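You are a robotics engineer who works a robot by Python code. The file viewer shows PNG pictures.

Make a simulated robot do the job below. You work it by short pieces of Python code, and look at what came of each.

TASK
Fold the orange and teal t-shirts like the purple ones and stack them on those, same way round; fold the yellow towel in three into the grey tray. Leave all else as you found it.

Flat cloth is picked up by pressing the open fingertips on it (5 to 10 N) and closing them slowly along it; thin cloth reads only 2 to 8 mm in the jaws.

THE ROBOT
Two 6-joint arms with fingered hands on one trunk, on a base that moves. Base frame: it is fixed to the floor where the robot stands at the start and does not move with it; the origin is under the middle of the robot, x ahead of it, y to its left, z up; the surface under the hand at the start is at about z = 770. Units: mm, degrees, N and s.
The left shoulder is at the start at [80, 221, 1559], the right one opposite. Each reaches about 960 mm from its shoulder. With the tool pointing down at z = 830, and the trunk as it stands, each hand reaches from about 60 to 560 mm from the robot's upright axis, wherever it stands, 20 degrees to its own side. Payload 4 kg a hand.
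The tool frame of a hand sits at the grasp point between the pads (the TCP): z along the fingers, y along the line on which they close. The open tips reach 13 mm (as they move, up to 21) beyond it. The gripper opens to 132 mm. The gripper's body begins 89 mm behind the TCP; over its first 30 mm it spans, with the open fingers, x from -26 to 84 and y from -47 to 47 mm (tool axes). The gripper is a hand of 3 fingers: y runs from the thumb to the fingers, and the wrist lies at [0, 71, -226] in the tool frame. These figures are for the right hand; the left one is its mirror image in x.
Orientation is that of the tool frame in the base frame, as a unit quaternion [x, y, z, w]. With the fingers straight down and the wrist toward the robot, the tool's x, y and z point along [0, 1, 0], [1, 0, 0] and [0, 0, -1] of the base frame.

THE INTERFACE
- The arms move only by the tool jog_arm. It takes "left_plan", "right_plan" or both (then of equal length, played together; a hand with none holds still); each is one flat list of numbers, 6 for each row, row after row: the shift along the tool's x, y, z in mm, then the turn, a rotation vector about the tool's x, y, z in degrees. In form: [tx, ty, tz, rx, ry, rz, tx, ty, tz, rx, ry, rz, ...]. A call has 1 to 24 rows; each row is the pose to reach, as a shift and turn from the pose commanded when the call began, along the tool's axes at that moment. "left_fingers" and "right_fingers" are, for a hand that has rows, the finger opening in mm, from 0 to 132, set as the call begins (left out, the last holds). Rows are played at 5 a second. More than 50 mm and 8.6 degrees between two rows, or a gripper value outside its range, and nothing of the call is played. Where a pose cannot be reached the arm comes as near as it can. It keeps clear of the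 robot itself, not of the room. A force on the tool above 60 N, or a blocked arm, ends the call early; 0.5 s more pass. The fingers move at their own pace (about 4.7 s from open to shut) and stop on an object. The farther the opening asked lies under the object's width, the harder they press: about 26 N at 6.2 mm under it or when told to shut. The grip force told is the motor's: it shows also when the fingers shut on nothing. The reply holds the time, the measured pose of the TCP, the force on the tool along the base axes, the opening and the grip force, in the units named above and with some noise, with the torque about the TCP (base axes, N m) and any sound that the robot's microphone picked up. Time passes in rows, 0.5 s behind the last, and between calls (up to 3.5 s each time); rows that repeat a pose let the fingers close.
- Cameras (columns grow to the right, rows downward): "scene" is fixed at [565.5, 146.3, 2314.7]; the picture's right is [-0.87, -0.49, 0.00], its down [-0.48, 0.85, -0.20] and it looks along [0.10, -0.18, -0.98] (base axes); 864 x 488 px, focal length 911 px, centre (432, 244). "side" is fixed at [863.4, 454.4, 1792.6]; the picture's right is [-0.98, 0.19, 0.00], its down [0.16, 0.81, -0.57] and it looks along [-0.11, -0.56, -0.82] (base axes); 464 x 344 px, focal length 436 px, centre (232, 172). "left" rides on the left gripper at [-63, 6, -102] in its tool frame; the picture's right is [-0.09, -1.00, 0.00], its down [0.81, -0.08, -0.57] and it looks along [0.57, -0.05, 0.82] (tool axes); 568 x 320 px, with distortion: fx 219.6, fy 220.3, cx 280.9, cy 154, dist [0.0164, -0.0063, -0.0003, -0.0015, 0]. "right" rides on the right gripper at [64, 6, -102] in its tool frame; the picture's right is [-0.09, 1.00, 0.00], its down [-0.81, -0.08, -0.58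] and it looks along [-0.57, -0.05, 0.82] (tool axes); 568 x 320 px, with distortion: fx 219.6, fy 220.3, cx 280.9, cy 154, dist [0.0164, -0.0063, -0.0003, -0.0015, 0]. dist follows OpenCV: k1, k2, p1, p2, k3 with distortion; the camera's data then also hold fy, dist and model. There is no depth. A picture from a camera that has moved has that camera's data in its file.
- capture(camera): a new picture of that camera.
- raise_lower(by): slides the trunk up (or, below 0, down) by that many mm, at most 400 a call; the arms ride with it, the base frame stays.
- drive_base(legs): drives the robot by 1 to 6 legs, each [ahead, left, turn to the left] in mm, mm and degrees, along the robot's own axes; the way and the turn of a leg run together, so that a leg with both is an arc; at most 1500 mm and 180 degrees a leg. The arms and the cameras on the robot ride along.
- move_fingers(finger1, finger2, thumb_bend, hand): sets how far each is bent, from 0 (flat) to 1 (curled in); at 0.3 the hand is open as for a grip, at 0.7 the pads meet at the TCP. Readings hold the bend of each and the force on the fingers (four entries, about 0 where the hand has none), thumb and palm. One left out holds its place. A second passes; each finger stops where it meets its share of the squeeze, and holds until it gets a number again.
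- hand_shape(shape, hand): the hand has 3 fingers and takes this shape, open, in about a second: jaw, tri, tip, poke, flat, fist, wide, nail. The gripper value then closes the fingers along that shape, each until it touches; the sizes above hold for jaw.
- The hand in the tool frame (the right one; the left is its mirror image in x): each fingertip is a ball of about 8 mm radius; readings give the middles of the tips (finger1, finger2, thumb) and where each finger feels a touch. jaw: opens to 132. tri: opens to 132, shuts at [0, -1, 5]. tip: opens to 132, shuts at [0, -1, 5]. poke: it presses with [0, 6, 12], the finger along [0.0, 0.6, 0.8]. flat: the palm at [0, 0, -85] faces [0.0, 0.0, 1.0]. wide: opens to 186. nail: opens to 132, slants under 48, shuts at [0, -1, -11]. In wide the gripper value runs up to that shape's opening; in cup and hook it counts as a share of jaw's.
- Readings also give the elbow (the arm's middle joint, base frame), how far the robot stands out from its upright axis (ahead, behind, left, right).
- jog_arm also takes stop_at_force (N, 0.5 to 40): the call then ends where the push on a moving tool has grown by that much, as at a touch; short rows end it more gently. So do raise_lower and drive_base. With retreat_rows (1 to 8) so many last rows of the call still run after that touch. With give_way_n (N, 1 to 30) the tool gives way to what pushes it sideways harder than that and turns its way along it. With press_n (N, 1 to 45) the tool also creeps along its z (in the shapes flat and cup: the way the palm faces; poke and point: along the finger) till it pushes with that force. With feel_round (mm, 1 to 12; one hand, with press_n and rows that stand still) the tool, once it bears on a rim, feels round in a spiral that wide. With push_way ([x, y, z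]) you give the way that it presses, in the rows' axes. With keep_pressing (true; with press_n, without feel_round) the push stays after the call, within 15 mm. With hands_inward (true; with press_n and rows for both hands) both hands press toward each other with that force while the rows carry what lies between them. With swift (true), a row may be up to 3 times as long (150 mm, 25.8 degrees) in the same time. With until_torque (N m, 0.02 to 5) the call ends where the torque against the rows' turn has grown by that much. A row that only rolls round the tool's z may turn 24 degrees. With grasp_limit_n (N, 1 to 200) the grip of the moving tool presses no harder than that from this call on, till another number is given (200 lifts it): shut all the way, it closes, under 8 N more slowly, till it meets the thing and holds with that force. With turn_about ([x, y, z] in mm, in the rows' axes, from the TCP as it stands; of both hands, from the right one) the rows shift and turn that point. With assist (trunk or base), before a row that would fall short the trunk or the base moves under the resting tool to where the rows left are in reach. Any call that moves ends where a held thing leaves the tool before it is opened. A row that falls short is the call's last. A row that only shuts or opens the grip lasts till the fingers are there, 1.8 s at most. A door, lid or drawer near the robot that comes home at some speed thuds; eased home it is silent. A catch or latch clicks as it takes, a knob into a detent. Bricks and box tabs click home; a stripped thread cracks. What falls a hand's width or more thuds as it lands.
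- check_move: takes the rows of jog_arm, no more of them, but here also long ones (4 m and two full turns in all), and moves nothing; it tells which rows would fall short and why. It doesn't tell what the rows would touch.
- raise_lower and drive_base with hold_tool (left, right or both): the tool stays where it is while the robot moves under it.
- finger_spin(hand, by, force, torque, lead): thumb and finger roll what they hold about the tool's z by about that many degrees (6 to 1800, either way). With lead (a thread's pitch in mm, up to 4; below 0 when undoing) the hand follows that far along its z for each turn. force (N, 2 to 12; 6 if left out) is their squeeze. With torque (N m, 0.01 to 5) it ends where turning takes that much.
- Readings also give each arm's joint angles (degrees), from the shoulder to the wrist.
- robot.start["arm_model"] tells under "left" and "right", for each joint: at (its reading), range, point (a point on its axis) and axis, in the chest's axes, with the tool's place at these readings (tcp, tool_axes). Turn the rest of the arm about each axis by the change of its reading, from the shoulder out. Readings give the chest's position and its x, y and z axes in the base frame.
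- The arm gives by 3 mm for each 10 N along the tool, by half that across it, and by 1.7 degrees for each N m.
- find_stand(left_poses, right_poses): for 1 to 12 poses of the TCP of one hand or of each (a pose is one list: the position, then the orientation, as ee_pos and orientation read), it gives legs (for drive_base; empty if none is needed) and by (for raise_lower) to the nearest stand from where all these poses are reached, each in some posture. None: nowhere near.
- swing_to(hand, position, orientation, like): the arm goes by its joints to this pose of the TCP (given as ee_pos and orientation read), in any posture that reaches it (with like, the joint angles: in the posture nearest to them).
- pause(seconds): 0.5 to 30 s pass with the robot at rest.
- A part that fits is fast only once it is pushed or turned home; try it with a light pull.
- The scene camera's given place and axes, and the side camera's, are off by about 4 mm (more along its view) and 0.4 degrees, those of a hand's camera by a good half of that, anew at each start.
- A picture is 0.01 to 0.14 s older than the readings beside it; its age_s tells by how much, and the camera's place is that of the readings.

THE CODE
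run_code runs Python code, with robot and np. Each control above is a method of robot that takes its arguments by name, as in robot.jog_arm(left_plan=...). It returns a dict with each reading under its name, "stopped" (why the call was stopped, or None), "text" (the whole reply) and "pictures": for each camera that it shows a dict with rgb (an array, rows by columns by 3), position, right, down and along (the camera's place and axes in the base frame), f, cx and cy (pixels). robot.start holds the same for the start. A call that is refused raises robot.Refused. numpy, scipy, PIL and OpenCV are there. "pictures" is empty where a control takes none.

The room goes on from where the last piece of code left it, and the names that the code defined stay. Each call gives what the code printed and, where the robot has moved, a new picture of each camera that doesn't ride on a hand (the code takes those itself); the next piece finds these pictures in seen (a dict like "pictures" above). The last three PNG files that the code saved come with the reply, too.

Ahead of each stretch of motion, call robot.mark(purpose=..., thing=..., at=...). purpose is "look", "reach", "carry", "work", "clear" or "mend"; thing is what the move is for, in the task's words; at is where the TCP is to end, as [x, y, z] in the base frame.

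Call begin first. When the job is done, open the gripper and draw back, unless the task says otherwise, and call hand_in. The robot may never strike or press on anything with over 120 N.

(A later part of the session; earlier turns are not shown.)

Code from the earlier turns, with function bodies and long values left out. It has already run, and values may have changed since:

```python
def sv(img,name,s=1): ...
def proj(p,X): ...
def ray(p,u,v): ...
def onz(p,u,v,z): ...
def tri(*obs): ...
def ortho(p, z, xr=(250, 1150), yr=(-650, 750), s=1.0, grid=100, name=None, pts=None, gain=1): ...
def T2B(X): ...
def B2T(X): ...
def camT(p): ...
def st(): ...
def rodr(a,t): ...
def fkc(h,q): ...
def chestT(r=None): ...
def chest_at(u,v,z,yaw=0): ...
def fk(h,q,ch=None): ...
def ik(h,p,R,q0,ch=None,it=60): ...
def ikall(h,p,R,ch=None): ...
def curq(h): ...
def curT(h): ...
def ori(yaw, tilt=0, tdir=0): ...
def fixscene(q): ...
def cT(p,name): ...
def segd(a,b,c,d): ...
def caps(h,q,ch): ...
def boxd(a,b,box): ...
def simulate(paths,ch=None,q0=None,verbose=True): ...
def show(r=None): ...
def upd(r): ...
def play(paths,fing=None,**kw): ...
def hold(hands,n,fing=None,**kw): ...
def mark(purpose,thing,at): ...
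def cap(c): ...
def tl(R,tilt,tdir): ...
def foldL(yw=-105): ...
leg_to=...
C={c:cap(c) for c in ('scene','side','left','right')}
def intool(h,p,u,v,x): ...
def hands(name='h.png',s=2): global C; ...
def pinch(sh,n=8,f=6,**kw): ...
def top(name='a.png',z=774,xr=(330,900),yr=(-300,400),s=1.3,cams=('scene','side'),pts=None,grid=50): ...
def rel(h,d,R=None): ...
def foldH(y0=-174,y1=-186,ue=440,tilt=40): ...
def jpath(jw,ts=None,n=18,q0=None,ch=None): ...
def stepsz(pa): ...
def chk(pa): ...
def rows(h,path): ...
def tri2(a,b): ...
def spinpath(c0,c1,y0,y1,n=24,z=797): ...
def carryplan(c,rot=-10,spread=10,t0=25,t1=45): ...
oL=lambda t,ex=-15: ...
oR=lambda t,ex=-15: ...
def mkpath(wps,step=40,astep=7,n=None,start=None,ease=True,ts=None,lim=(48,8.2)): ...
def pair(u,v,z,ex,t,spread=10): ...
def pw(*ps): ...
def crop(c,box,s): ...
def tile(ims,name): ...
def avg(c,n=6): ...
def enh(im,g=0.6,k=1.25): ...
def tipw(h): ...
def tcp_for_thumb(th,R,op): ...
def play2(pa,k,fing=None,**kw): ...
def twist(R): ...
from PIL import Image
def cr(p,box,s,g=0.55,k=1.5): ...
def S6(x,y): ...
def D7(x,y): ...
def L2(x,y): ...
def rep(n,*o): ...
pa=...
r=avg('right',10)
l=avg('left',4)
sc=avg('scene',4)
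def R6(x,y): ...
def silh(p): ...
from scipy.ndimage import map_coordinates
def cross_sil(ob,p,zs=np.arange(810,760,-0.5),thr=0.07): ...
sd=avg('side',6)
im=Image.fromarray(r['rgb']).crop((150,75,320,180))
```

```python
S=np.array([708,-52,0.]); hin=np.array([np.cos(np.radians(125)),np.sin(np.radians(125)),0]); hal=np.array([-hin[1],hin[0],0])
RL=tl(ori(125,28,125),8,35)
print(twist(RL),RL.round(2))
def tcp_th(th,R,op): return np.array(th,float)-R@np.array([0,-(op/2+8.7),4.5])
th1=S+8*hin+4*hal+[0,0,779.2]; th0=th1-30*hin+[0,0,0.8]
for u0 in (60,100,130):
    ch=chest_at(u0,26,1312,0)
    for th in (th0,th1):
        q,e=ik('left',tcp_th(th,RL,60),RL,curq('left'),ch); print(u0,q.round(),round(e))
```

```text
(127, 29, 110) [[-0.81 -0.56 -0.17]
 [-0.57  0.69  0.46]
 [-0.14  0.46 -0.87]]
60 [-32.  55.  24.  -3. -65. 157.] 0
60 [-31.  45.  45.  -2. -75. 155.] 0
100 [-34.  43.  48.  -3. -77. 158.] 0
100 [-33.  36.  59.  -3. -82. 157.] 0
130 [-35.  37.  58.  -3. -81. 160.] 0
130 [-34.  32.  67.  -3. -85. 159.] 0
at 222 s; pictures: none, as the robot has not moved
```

```python
ch=chest_at(83,26,1312,0)
pR=curT('right'); qR,e=ik('right',*pR,curq('right'),ch); print(qR.round(),e)
stL=fk('left',curq('left'),ch)[:2]
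p0=tcp_th(th0,RL,60); p1=tcp_th(th1,RL,60); print(p0,p1)
pa=mkpath({'left':[(p0+[-5,25,70],tl(ori(122,22,115),9,30)),(p0+[0,0,22],RL)]},start={'left':stL},step=30)
pa_=dict(pa); pa_['left']=pa['left']+[(p0,RL),(p1,RL)]
_,em,_,wo=simulate(pa_,ch,{'left':curq('left'),'right':qR})
```

```text
[ 16.  16.  95.  59. -84. 127.] 0.0023592648667790884
[696.43042182 -47.8232267  801.92633104] [679.22312873 -23.24866537 801.12633104]
 rows 11 ikerr {'left': 0.1} margin {'left': (14, 5, 9)} jump {'left': 13} clear {('left', 'shelf'): (27, 'wrist', 6), ('left', 'tray'): (55, 'wrist', 6), 'arms': (19, 'hand', 'fing', 9)} qend {'left': [-32, 40, 54, -2, -79, 156]}
at 222 s; pictures: none, as the robot has not moved
```

```python
mark('reach','teal t-shirt',p1)
upd(robot.drive_base(legs=[leg_to(83,26,0)],hold_tool='right'))
pa=mkpath({'left':[(p0+[-5,30,62],tl(ori(122,22,115),9,30)),(p0+[0,0,22],RL)],'right':[rel('right',(-5,-14,-8)),rel('right',(-10,-25,-20))]},step=30)
_,em,_,wo=simulate(pa)
if max(em.values())<2 and chk(pa):
    play(pa,fing={'left':60})
    show(); hands(); print(tipw('left'))
```

```text
rows 9 ikerr {'left': 0.0, 'right': 0.1} margin {'left': (15, 5, 8), 'right': (30, 4, 4)} jump {'left': 11, 'right': 1} clear {('left', 'shelf'): (32, 'wrist', 6), ('left', 'tray'): (59, 'wrist', 6), 'arms': (56, 'hand', 'fing', 8)} qend {'left': [-33, 45, 48, -3, -79, 157], 'right': [19, 15, 94, 61, -85, 123]}
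every row is in reach
left T [696.8 -47.6 823.3] z [-0.17  0.45 -0.87] yaw 129 F [ 0.7 -0.3  0.7] gap 59.5 grip 0.1 ff [0.1, 0.0, 0.0, 0.0, 0.0, 0.0] tips [[-12.0, 37.8, 5.1], [12.2, 38.3, 4.8], [0.4, -39.1, 4.6]] q [-33, 44, 50, -3, -80, 157]
right T [ 680.6 -211.3  858.9] z [ 0.15  0.4  -0.9 ] yaw -132 F [ 0.1  0.3 -0.4] gap 50.3 grip 0.0 ff [0.0, 0.0, 0.0, 0.0, 0.0, 0.0] tips [[11.9, 33.1, 5.4], [-11.4, 32.3, 5.0], [-0.8, -34.0, 3.8]] q [19, 14, 96, 61, -86, 123]
t 228.3 chest [  87.   21. 1312.] head -0.3000000000000007 stopped None
[[684.5 -12.6 838.1]
 [664.6 -26.1 835.2]
 [717.6 -72.6 801.1]]
at 228 s; pictures: scene, side, h.png
```

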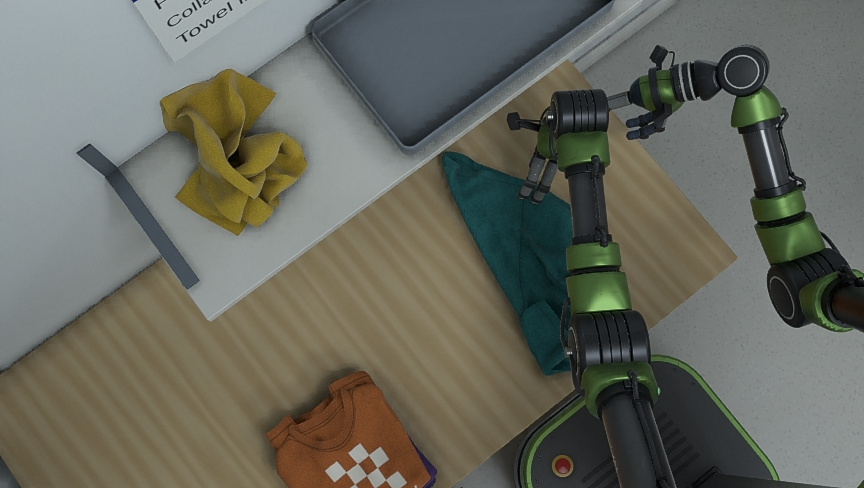

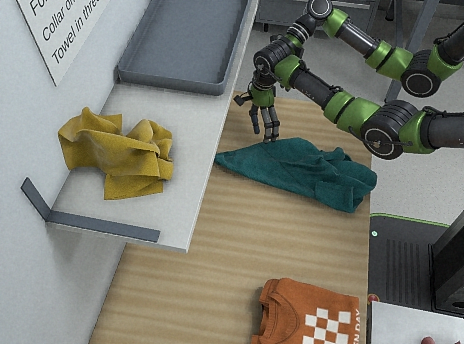

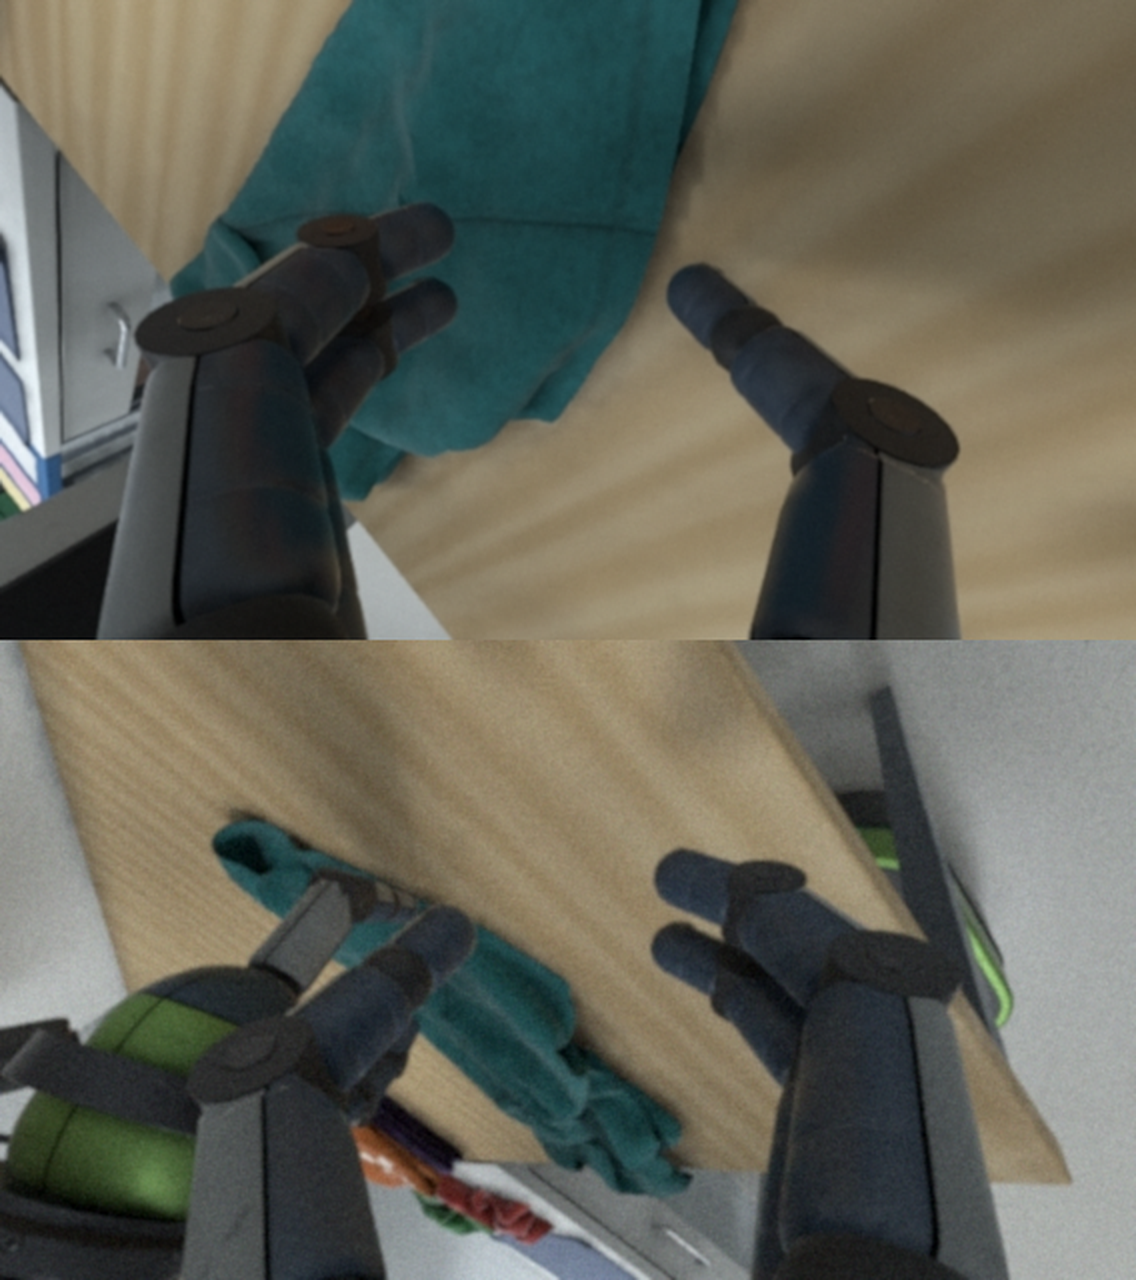

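```python
l=C['left']
print(onz(l,657/2,234/2,780),onz(l,678/2,155/2,773),onz(l,735/2,10/2,773))
pa=mkpath({'left':[(p0+[0,0,1.5],RL),(p0*0.6+p1*0.4,RL),(p1,RL)]},step=9,n=8)
play(pa)
show(); hands(); print(tipw('left'))
```

```text
[711.23030461 -53.16479702 780.        ] [730.61062527 -37.64960162 773.        ] [765.86318505 -18.80791374 773.        ]
left T [680.1 -23.9 802.2] z [-0.17  0.45 -0.88] yaw 129 F [ 0.4 -1.8  2.9] gap 59.8 grip 0.1 ff [0.1, 0.0, 0.1, 0.0, 2.5, 0.0] tips [[-12.0, 37.8, 5.1], [12.2, 38.3, 4.8], [0.4, -39.1, 4.6]] q [-32, 38, 58, -2, -81, 156]
right T [ 680.6 -211.2  858.8] z [ 0.15  0.4  -0.9 ] yaw -132 F [ 0.2  0.2 -0.5] gap 50.3 grip 0.0 ff [0.1, 0.0, 0.0, 0.0, 0.0, 0.0] tips [[11.9, 33.1, 5.4], [-11.4, 32.3, 5.0], [-0.8, -34.0, 3.8]] q [19, 14, 95, 61, -86, 123]
t 230.2 chest [  87.   21. 1312.] head -0.3000000000000007 stopped None
[[667.7  11.2 816.8]
 [647.9  -2.4 813.9]
 [701.  -48.8 780.1]]
at 230 s; pictures: scene, side, h.png
```

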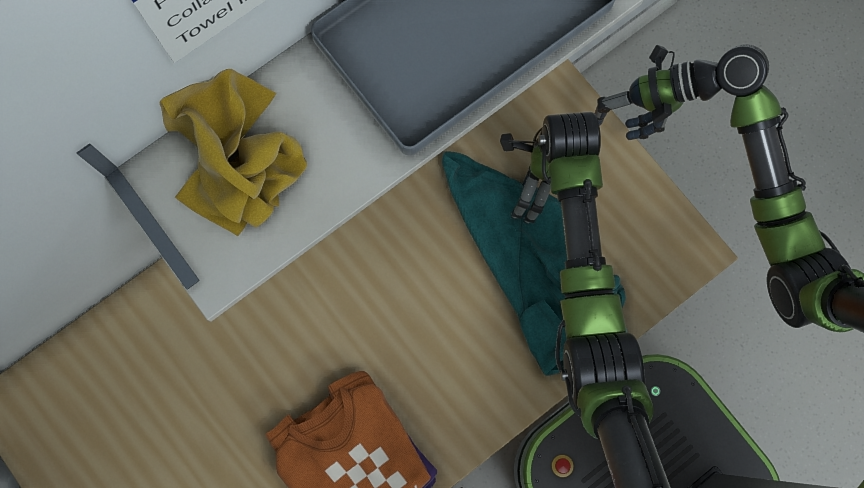

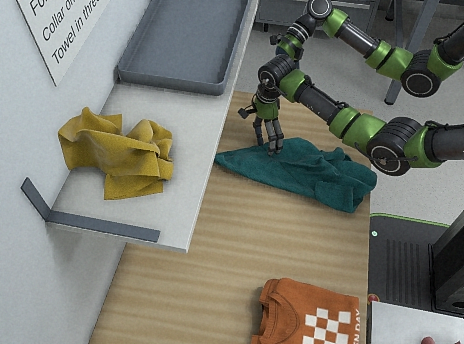

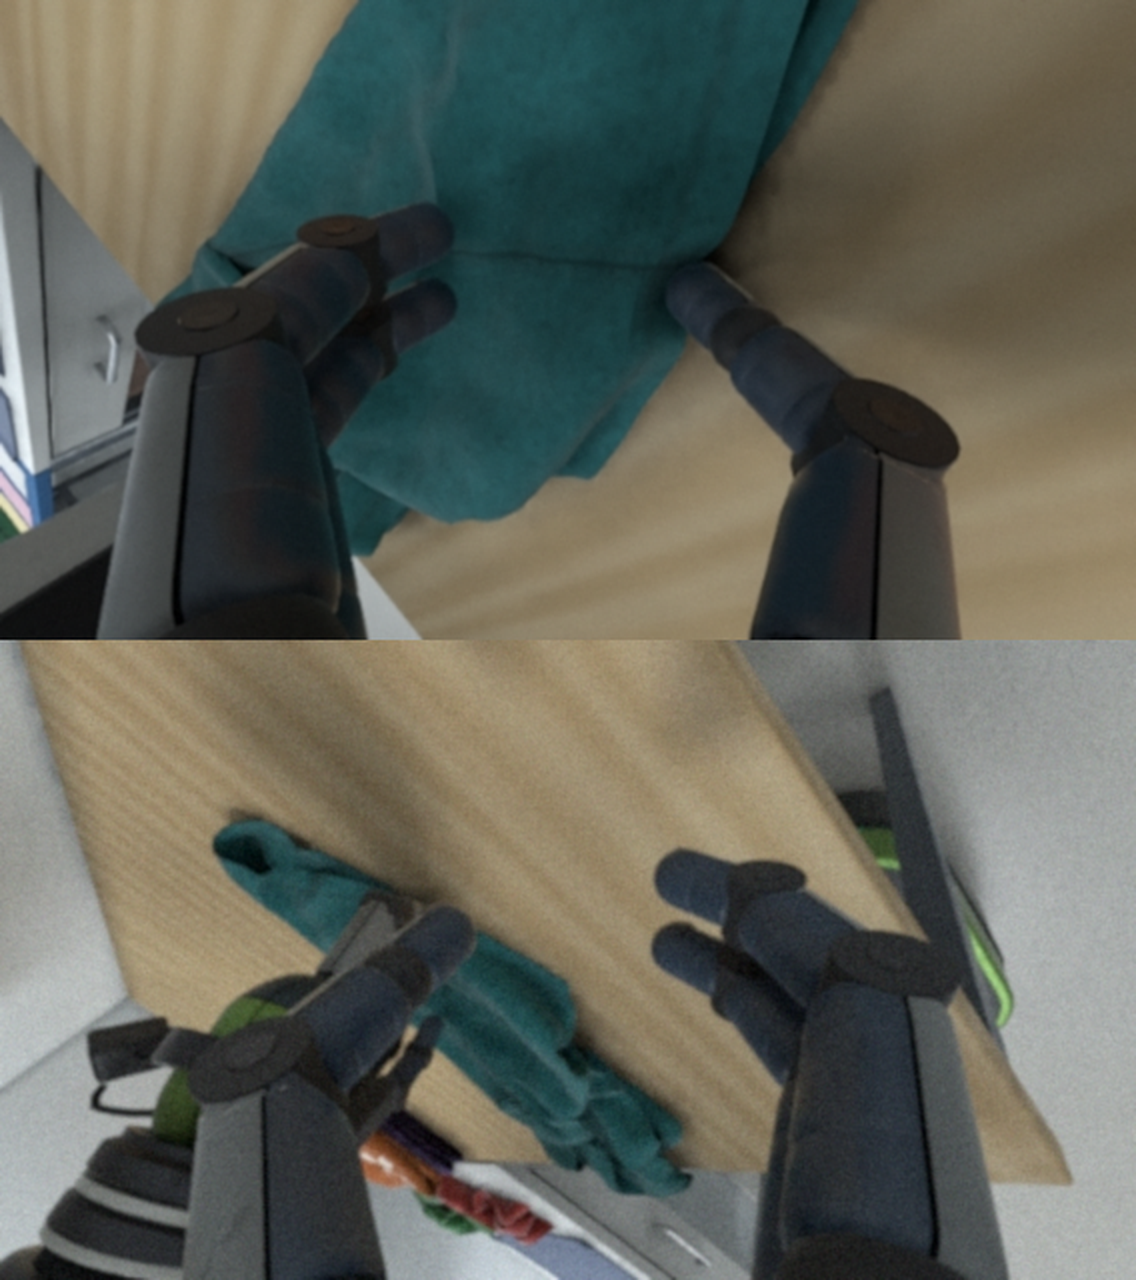

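```python
th=tipw('left')[2].astype(float); th[2]=779.3
pl=[]
for i in range(13):
    op=max(0,60-5.6*(i+1)); s=min(1,(i+1)/6); Ri=tl(ori(125,28-11*s,125),8,35)
    pl.append((tcp_th(th+hin*4*min(1,(i+1)/11),Ri,op),Ri))
print(stepsz({'left':pl}))
play({'left':pl},fing={'left':0},press_n=3)
show(); hands(); print(tipw('left'))
```

```text
{'left': (4, np.float64(1.8), 'minz', 786)}
left T [693.6 -39.9 786.8] z [-0.07  0.32 -0.94] yaw 128 F [0.1 0.  1.8] gap 0.0 grip 17.1 ff [0.0, 0.0, 0.0, 0.1, 0.0, 0.0] tips [[-11.6, 4.3, 6.1], [12.3, 4.4, 5.3], [-0.5, -8.0, 4.3]] q [-31, 34, 63, 2, -73, 154]
right T [ 680.8 -211.1  858.8] z [ 0.15  0.4  -0.9 ] yaw -132 F [ 0.1  0.3 -0.1] gap 50.3 grip 0.0 ff [0.0, 0.0, 0.0, 0.0, 0.0, 0.0] tips [[11.9, 33.1, 5.4], [-11.4, 32.3, 5.0], [-0.8, -34.0, 3.8]] q [19, 14, 95, 61, -86, 123]
t 233.5 chest [  87.   21. 1312.] head -0.3000000000000007 stopped None
[[700.1 -28.  783.9]
 [680.7 -41.8 781.4]
 [698.4 -44.2 780.4]]
at 234 s; pictures: scene, side, h.png
```

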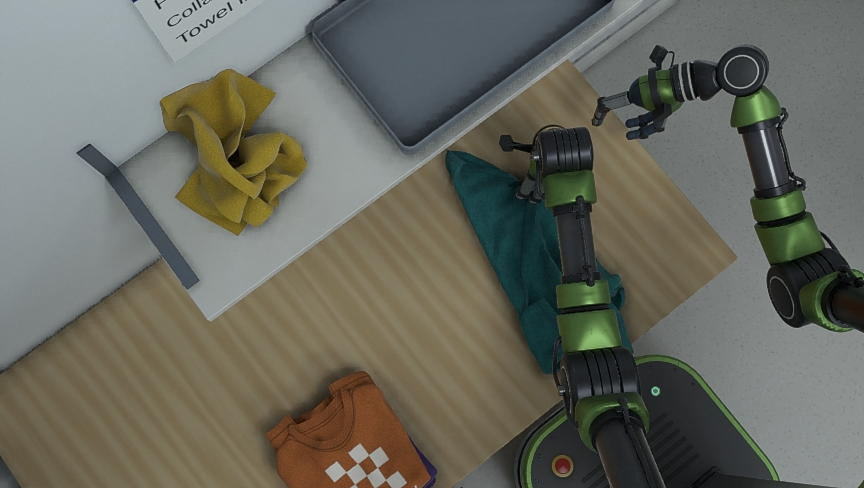

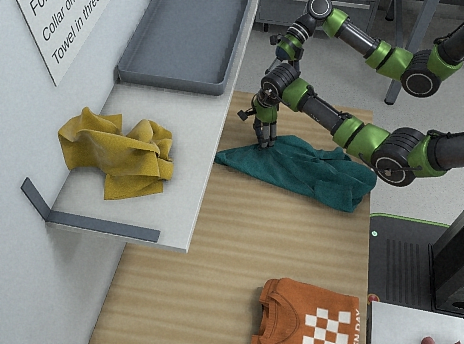

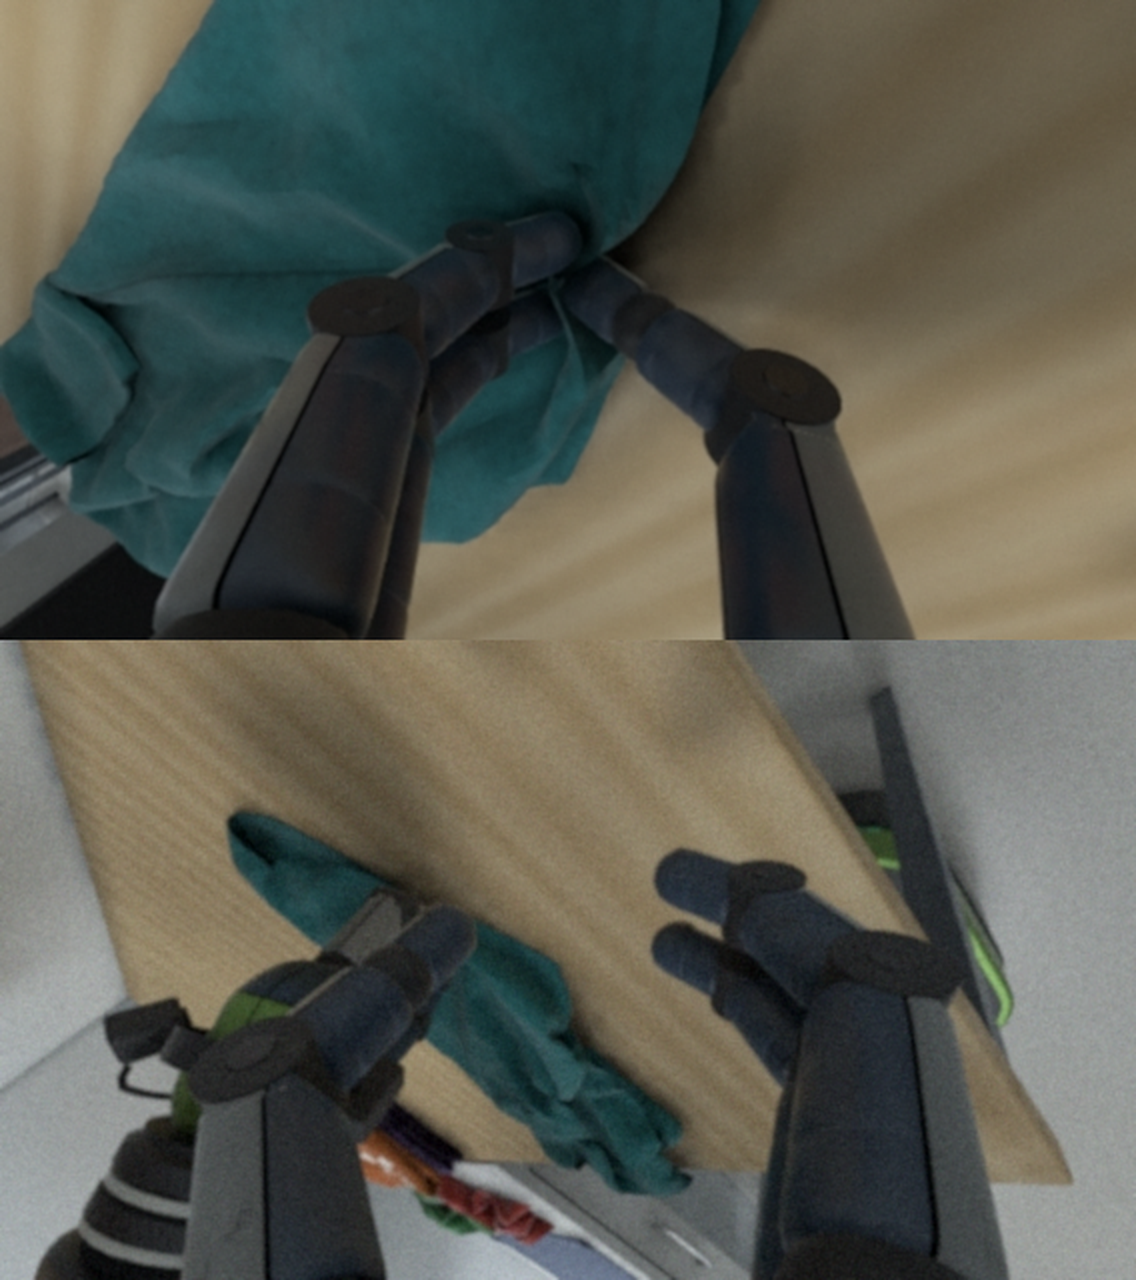

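```python
mark('work','teal t-shirt',(700,200,850))
p,R=curT('left')
pa=mkpath({'left':[(p+[0,0,2],R),(p+[0,6,35],R),(p+[-5,45,80],tl(ori(125,8,125),12,10))]},ts=[2,3,4],n=9)
simulate(pa); play(pa)
show(); hands(); print(tipw('left'))
```

```text
rows 9 ikerr {'left': 0.1} margin {'left': (18, 5, 0)} jump {'left': 8} clear {'arms': (67, 'hand', 'fing', 0), ('left', 'shelf'): (53, 'wrist', 4)} qend {'left': [-25, 23, 92, 10, -78, 148]}
left T [688.1   5.3 866.7] z [ 0.13  0.15 -0.98] yaw 126 F [-0.1 -0.2  0.2] gap 0.0 grip 12.0 ff [0.0, 0.0, 0.0, 0.0, 0.0, 0.1] tips [[-11.7, 5.5, 6.6], [12.3, 4.4, 5.3], [-0.5, -8.0, 4.3]] q [-25, 22, 94, 10, -78, 148]
right T [ 680.7 -211.1  858.8] z [ 0.15  0.4  -0.9 ] yaw -132 F [ 0.1  0.2 -0.4] gap 50.3 grip 0.0 ff [0.1, 0.0, 0.0, 0.0, 0.0, 0.1] tips [[11.9, 33.1, 5.4], [-11.4, 32.3, 5.0], [-0.8, -34.0, 3.8]] q [19, 14, 95, 61, -86, 123]
t 236.2 chest [  87.   21. 1312.] head -0.3000000000000007 stopped None
[[ 6.951e+02  1.740e+01  8.627e+02]
 [ 6.764e+02  2.600e+00  8.593e+02]
 [ 6.938e+02 -2.000e-01  8.622e+02]]
at 236 s; pictures: scene, side, h.png
```

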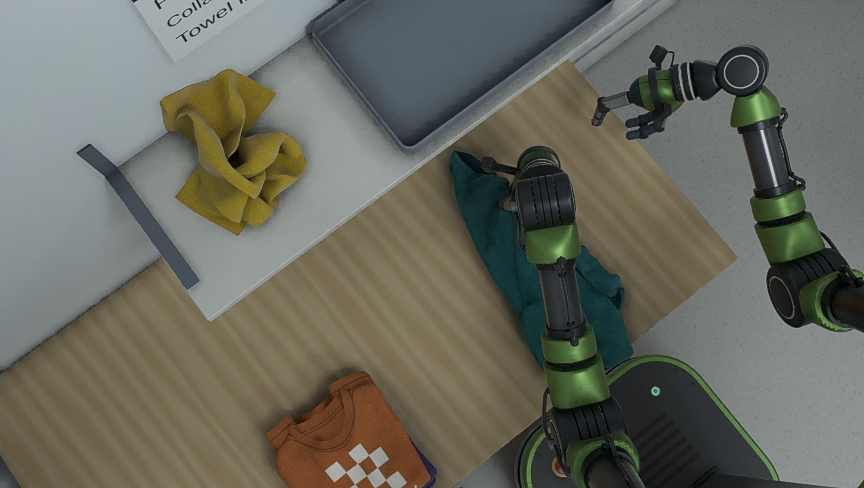

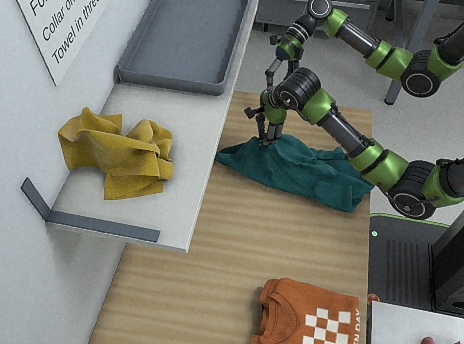

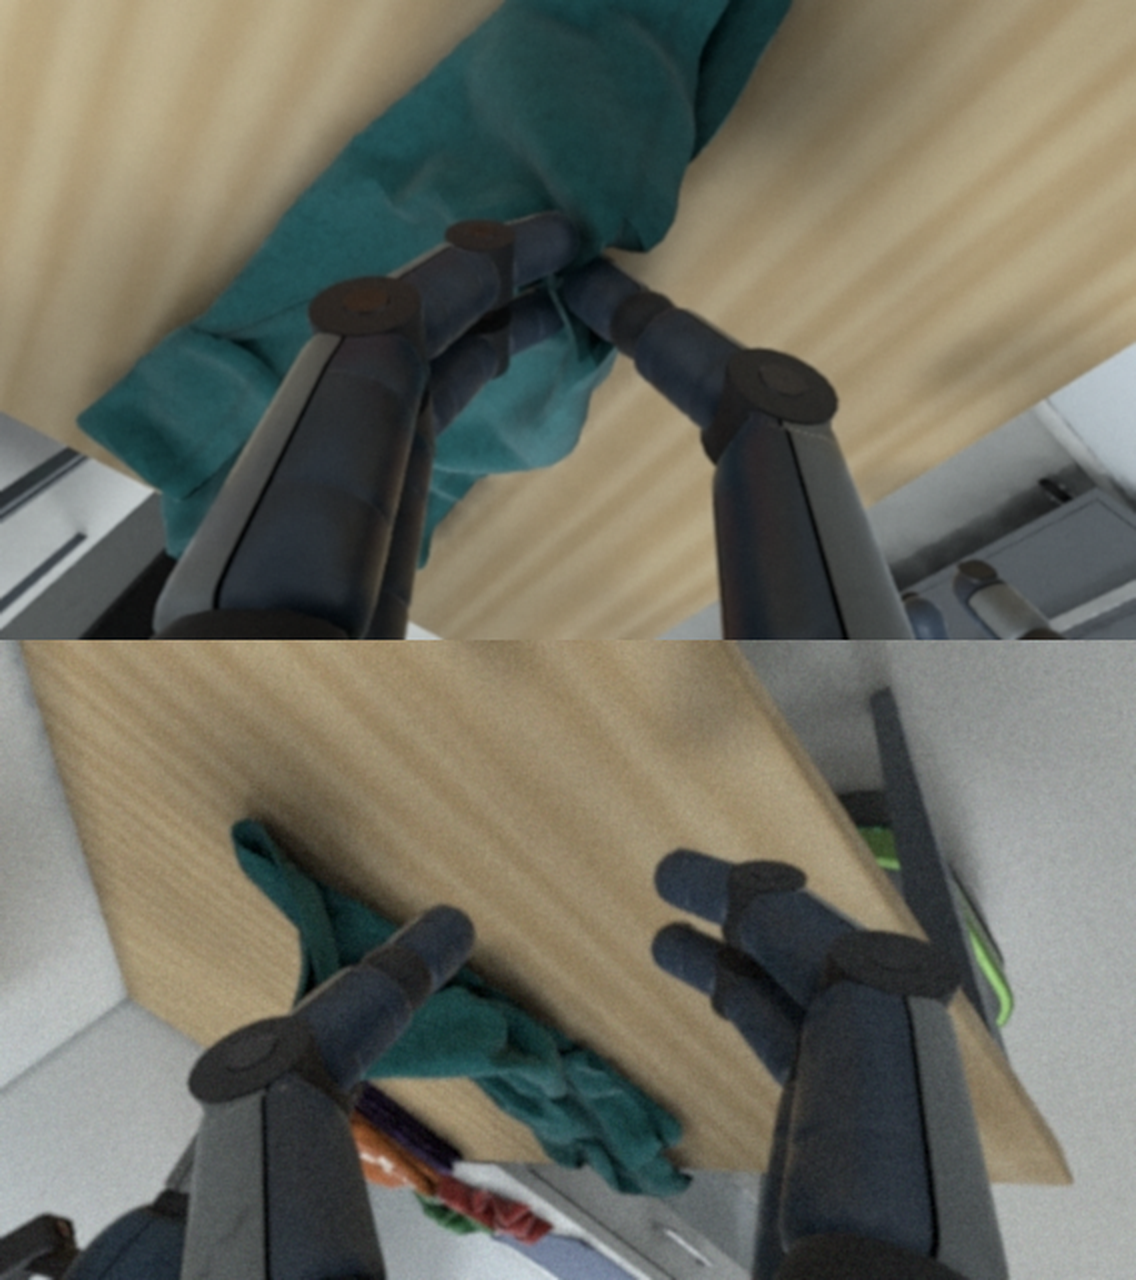

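```python
pa=mkpath({'left':[((695,100,880),ori(122,14,-15)),((712,195,845),ori(118,20,-35))]},step=25)
simulate(pa); play(pa)
show(); hands(); top('a.png',z=785,xr=(330,880),yr=(-200,330),s=1.7)
```

```text
rows 10 ikerr {'left': 0.3} margin {'left': (26, 5, 0)} jump {'left': 6} clear {} qend {'left': [7, 14, 96, 50, -78, 111]}
left T [712.2 195.5 843.8] z [ 0.28 -0.2  -0.94] yaw 117 F [-0.8  0.   0.2] gap 0.0 grip 12.1 ff [0.1, 0.1, 0.0, 0.0, 0.1, 0.0] tips [[-11.7, 5.5, 6.6], [12.3, 4.4, 5.3], [-0.5, -8.0, 4.3]] q [7, 13, 97, 50, -79, 111]
right T [ 680.6 -210.5  858.9] z [ 0.15  0.4  -0.9 ] yaw -132 F [ 0.3  0.2 -0.1] gap 50.3 grip 0.1 ff [0.0, 0.0, 0.0, 0.0, 0.1, 0.0] tips [[11.9, 33.1, 5.4], [-11.4, 32.3, 5.0], [-0.8, -34.0, 3.8]] q [19, 14, 95, 61, -86, 123]
t 239.1 chest [  87.   22. 1312.] head -0.3000000000000007 stopped None
at 239 s; pictures: scene, side, h.png, a.png
```

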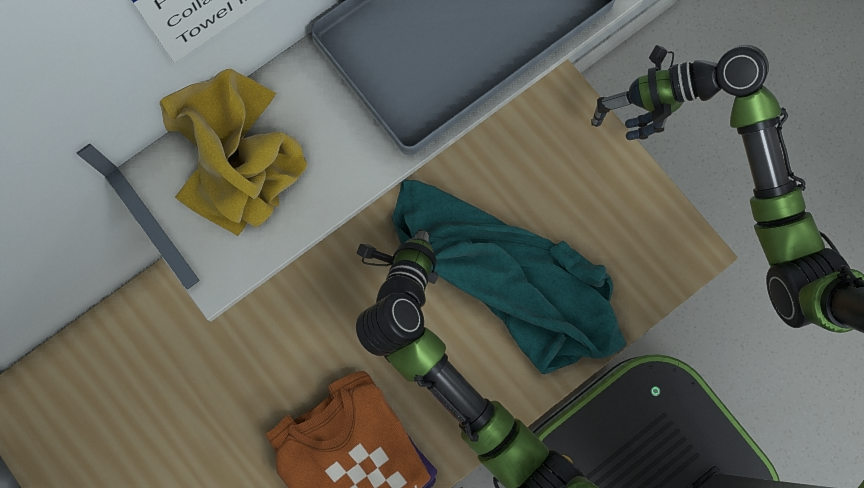

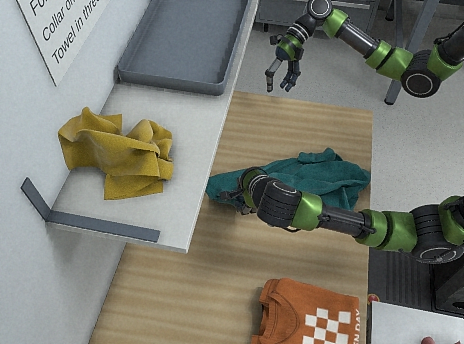

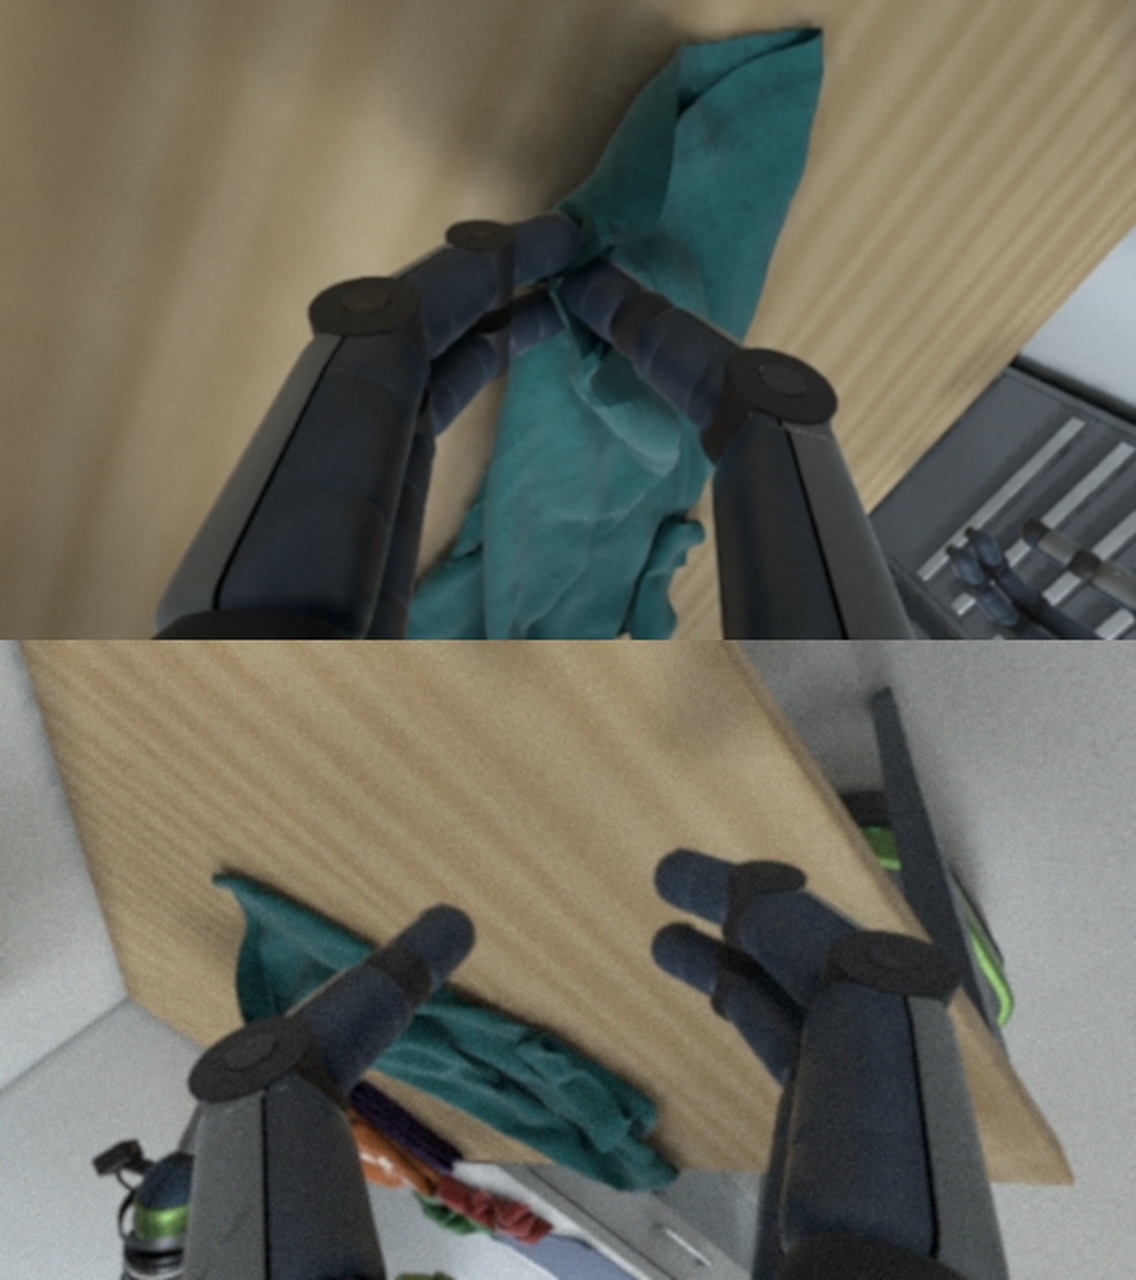

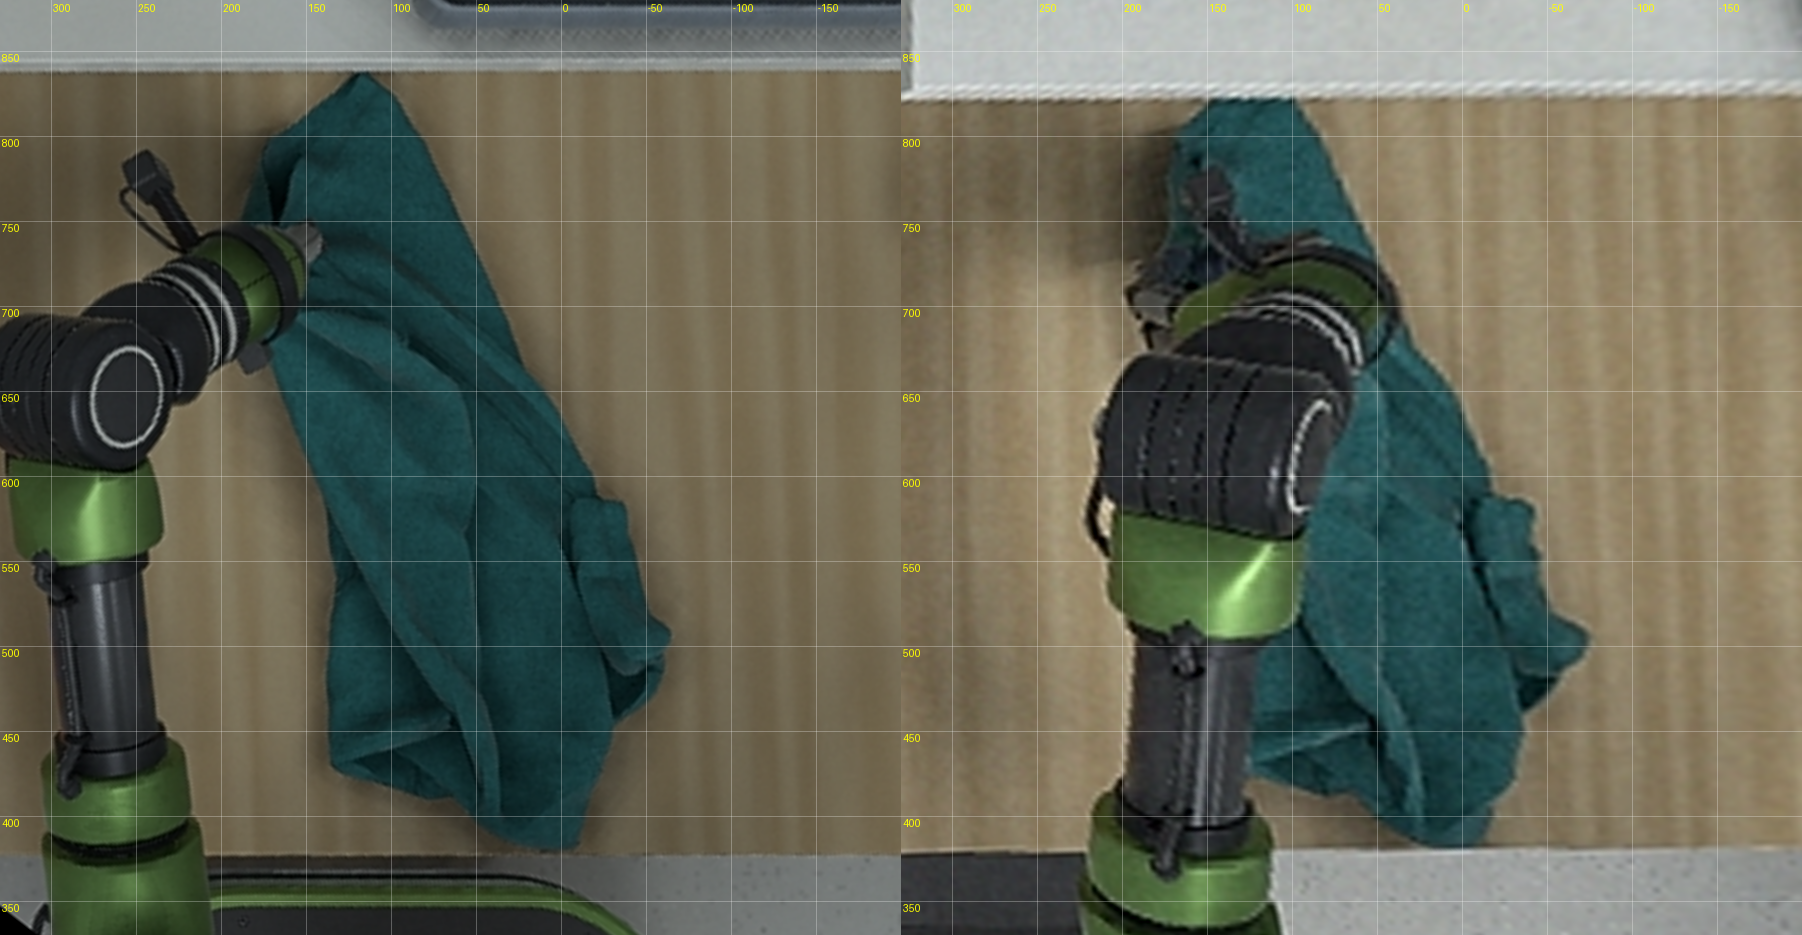

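```python
l=avg('left',6); sc=avg('scene',6); r=avg('right',8)
im=Image.fromarray(l['rgb']).crop((200,0,440,320)); enh(im.resize((240*4,320*4),Image.BICUBIC),0.6,1.7).save('a.png')
im=Image.fromarray(sc['rgb']).crop((380,170,640,385)); enh(im.resize((260*6,215*6),Image.BICUBIC),0.6,1.8).save('b.png')
```

```text
at 239 s; pictures: a.png, b.png
```

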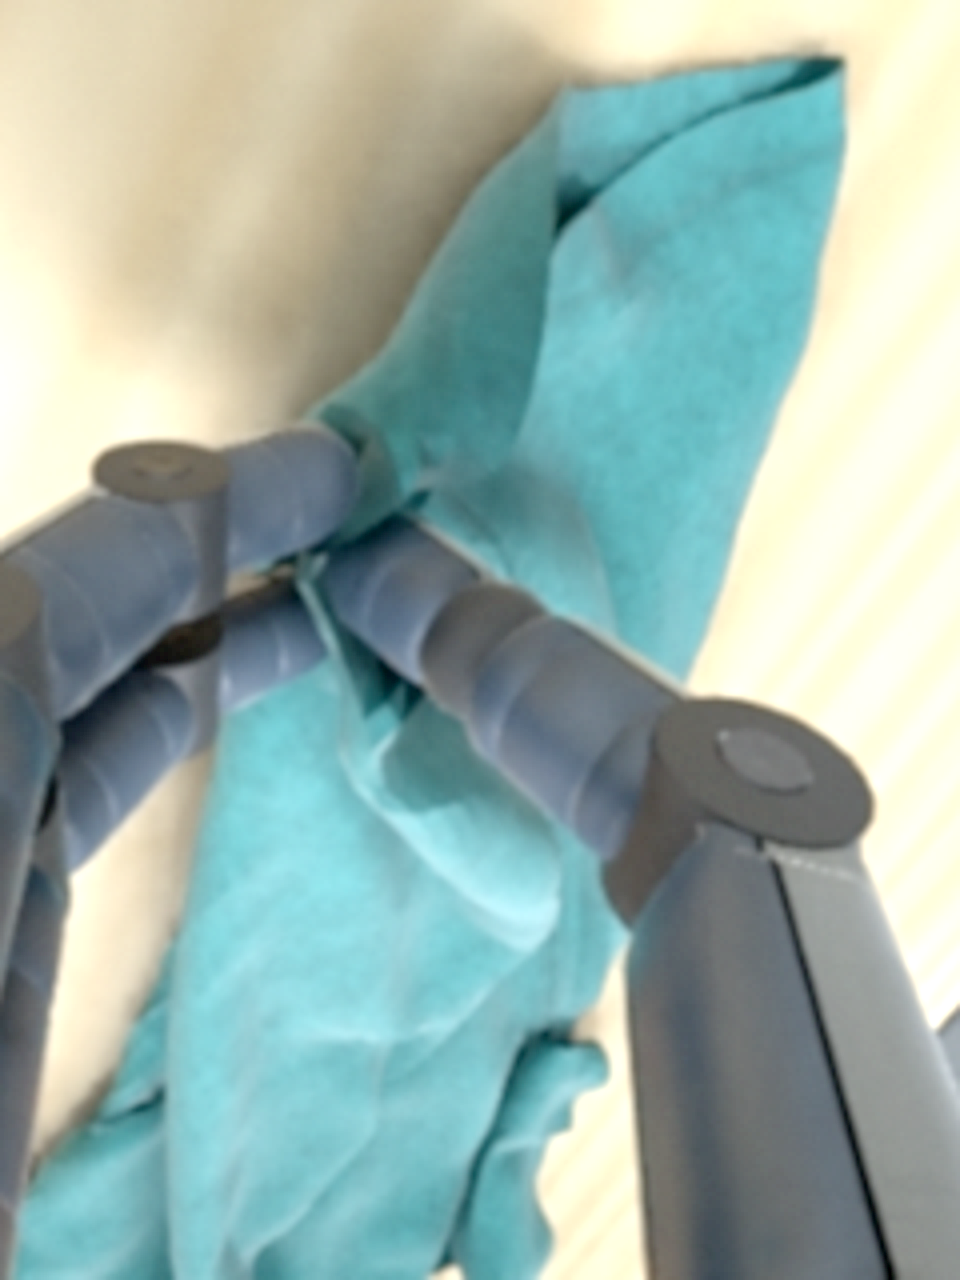

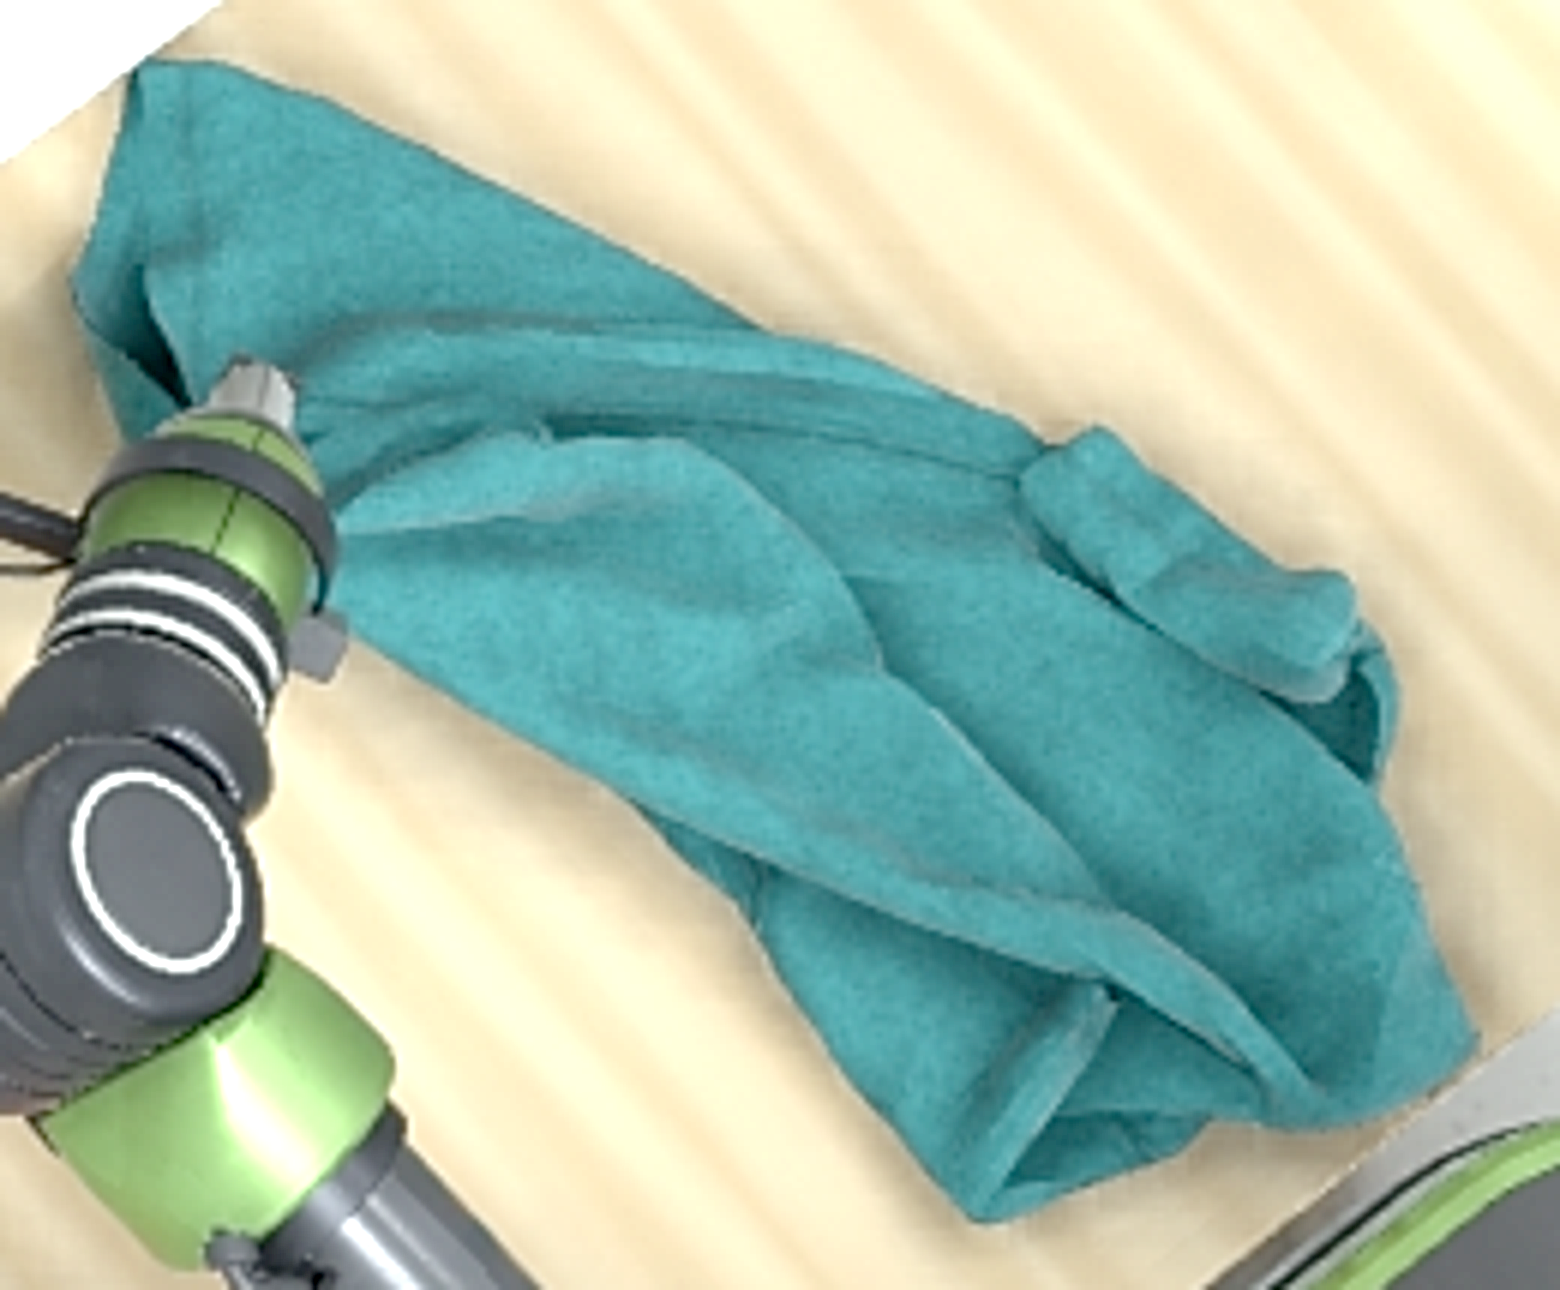

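```python
for t in (30,40,50):
    pa=mkpath({'left':[((665,215,945),ori(116,25,-20)),((580,220,1115),ori(115,t,-10))]},step=32)
    _,em,mar,_=simulate(pa)
    if em['left']<1 and mar['left'][0]>=3: break
print(t)
mark('work','teal t-shirt',(580,220,1115))
if em['left']<1 and chk(pa):
    play(pa)
    show(); hands(); sv(C['scene']['rgb'][150:420,330:700],'a.png',4)
```

```text
rows 11 ikerr {'left': 0.2} margin {'left': (2, 2, 10)} jump {'left': 6} clear {} qend {'left': [12, 19, 145, 53, -110, 138]}
 rows 11 ikerr {'left': 11.5} margin {'left': (0, 2, 9)} jump {'left': 6} clear {} qend {'left': [14, 11, 147, 54, -99, 129]}
 rows 11 ikerr {'left': 28.4} margin {'left': (0, 2, 9)} jump {'left': 6} clear {} qend {'left': [16, 3, 147, 57, -88, 118]}
50
at 239 s; pictures: none, as the robot has not moved
```

```python
pa=mkpath({'left':[((675,212,945),ori(116,22,-20)),((615,215,1110),ori(115,28,-10))]},step=32)
_,em,mar,wo=simulate(pa)
mark('work','teal t-shirt',(615,215,1110))
if em['left']<1 and chk(pa):
    play(pa)
    show(); hands(); sv(C['scene']['rgb'][150:420,330:700],'a.png',4)
```

```text
rows 11 ikerr {'left': 0.2} margin {'left': (7, 4, 10)} jump {'left': 5} clear {('left', 'shelf'): (59, 'cam', 5)} qend {'left': [9, 22, 138, 50, -108, 136]}
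every row is in reach
left T [ 615.9  215.2 1110.1] z [ 0.46 -0.09 -0.88] yaw 112 F [-0.5 -0.2  0.1] gap 0.0 grip 11.2 ff [0.0, 0.0, 0.0, 0.0, 0.0, 0.0] tips [[-12.1, 3.9, 6.5], [12.3, 4.4, 5.3], [-0.5, -8.0, 4.3]] q [10, 22, 139, 50, -109, 137]
right T [ 680.6 -210.4  859. ] z [ 0.15  0.4  -0.9 ] yaw -132 F [-0.2 -0.1 -0.3] gap 50.3 grip 0.0 ff [0.0, 0.1, 0.0, 0.0, 0.0, 0.0] tips [[11.9, 33.1, 5.4], [-11.4, 32.3, 5.0], [-0.8, -34.0, 3.8]] q [19, 14, 95, 61, -86, 123]
t 241.9 chest [  87.   22. 1312.] head -0.3000000000000007 stopped None
at 242 s; pictures: scene, side, h.png, a.png
```

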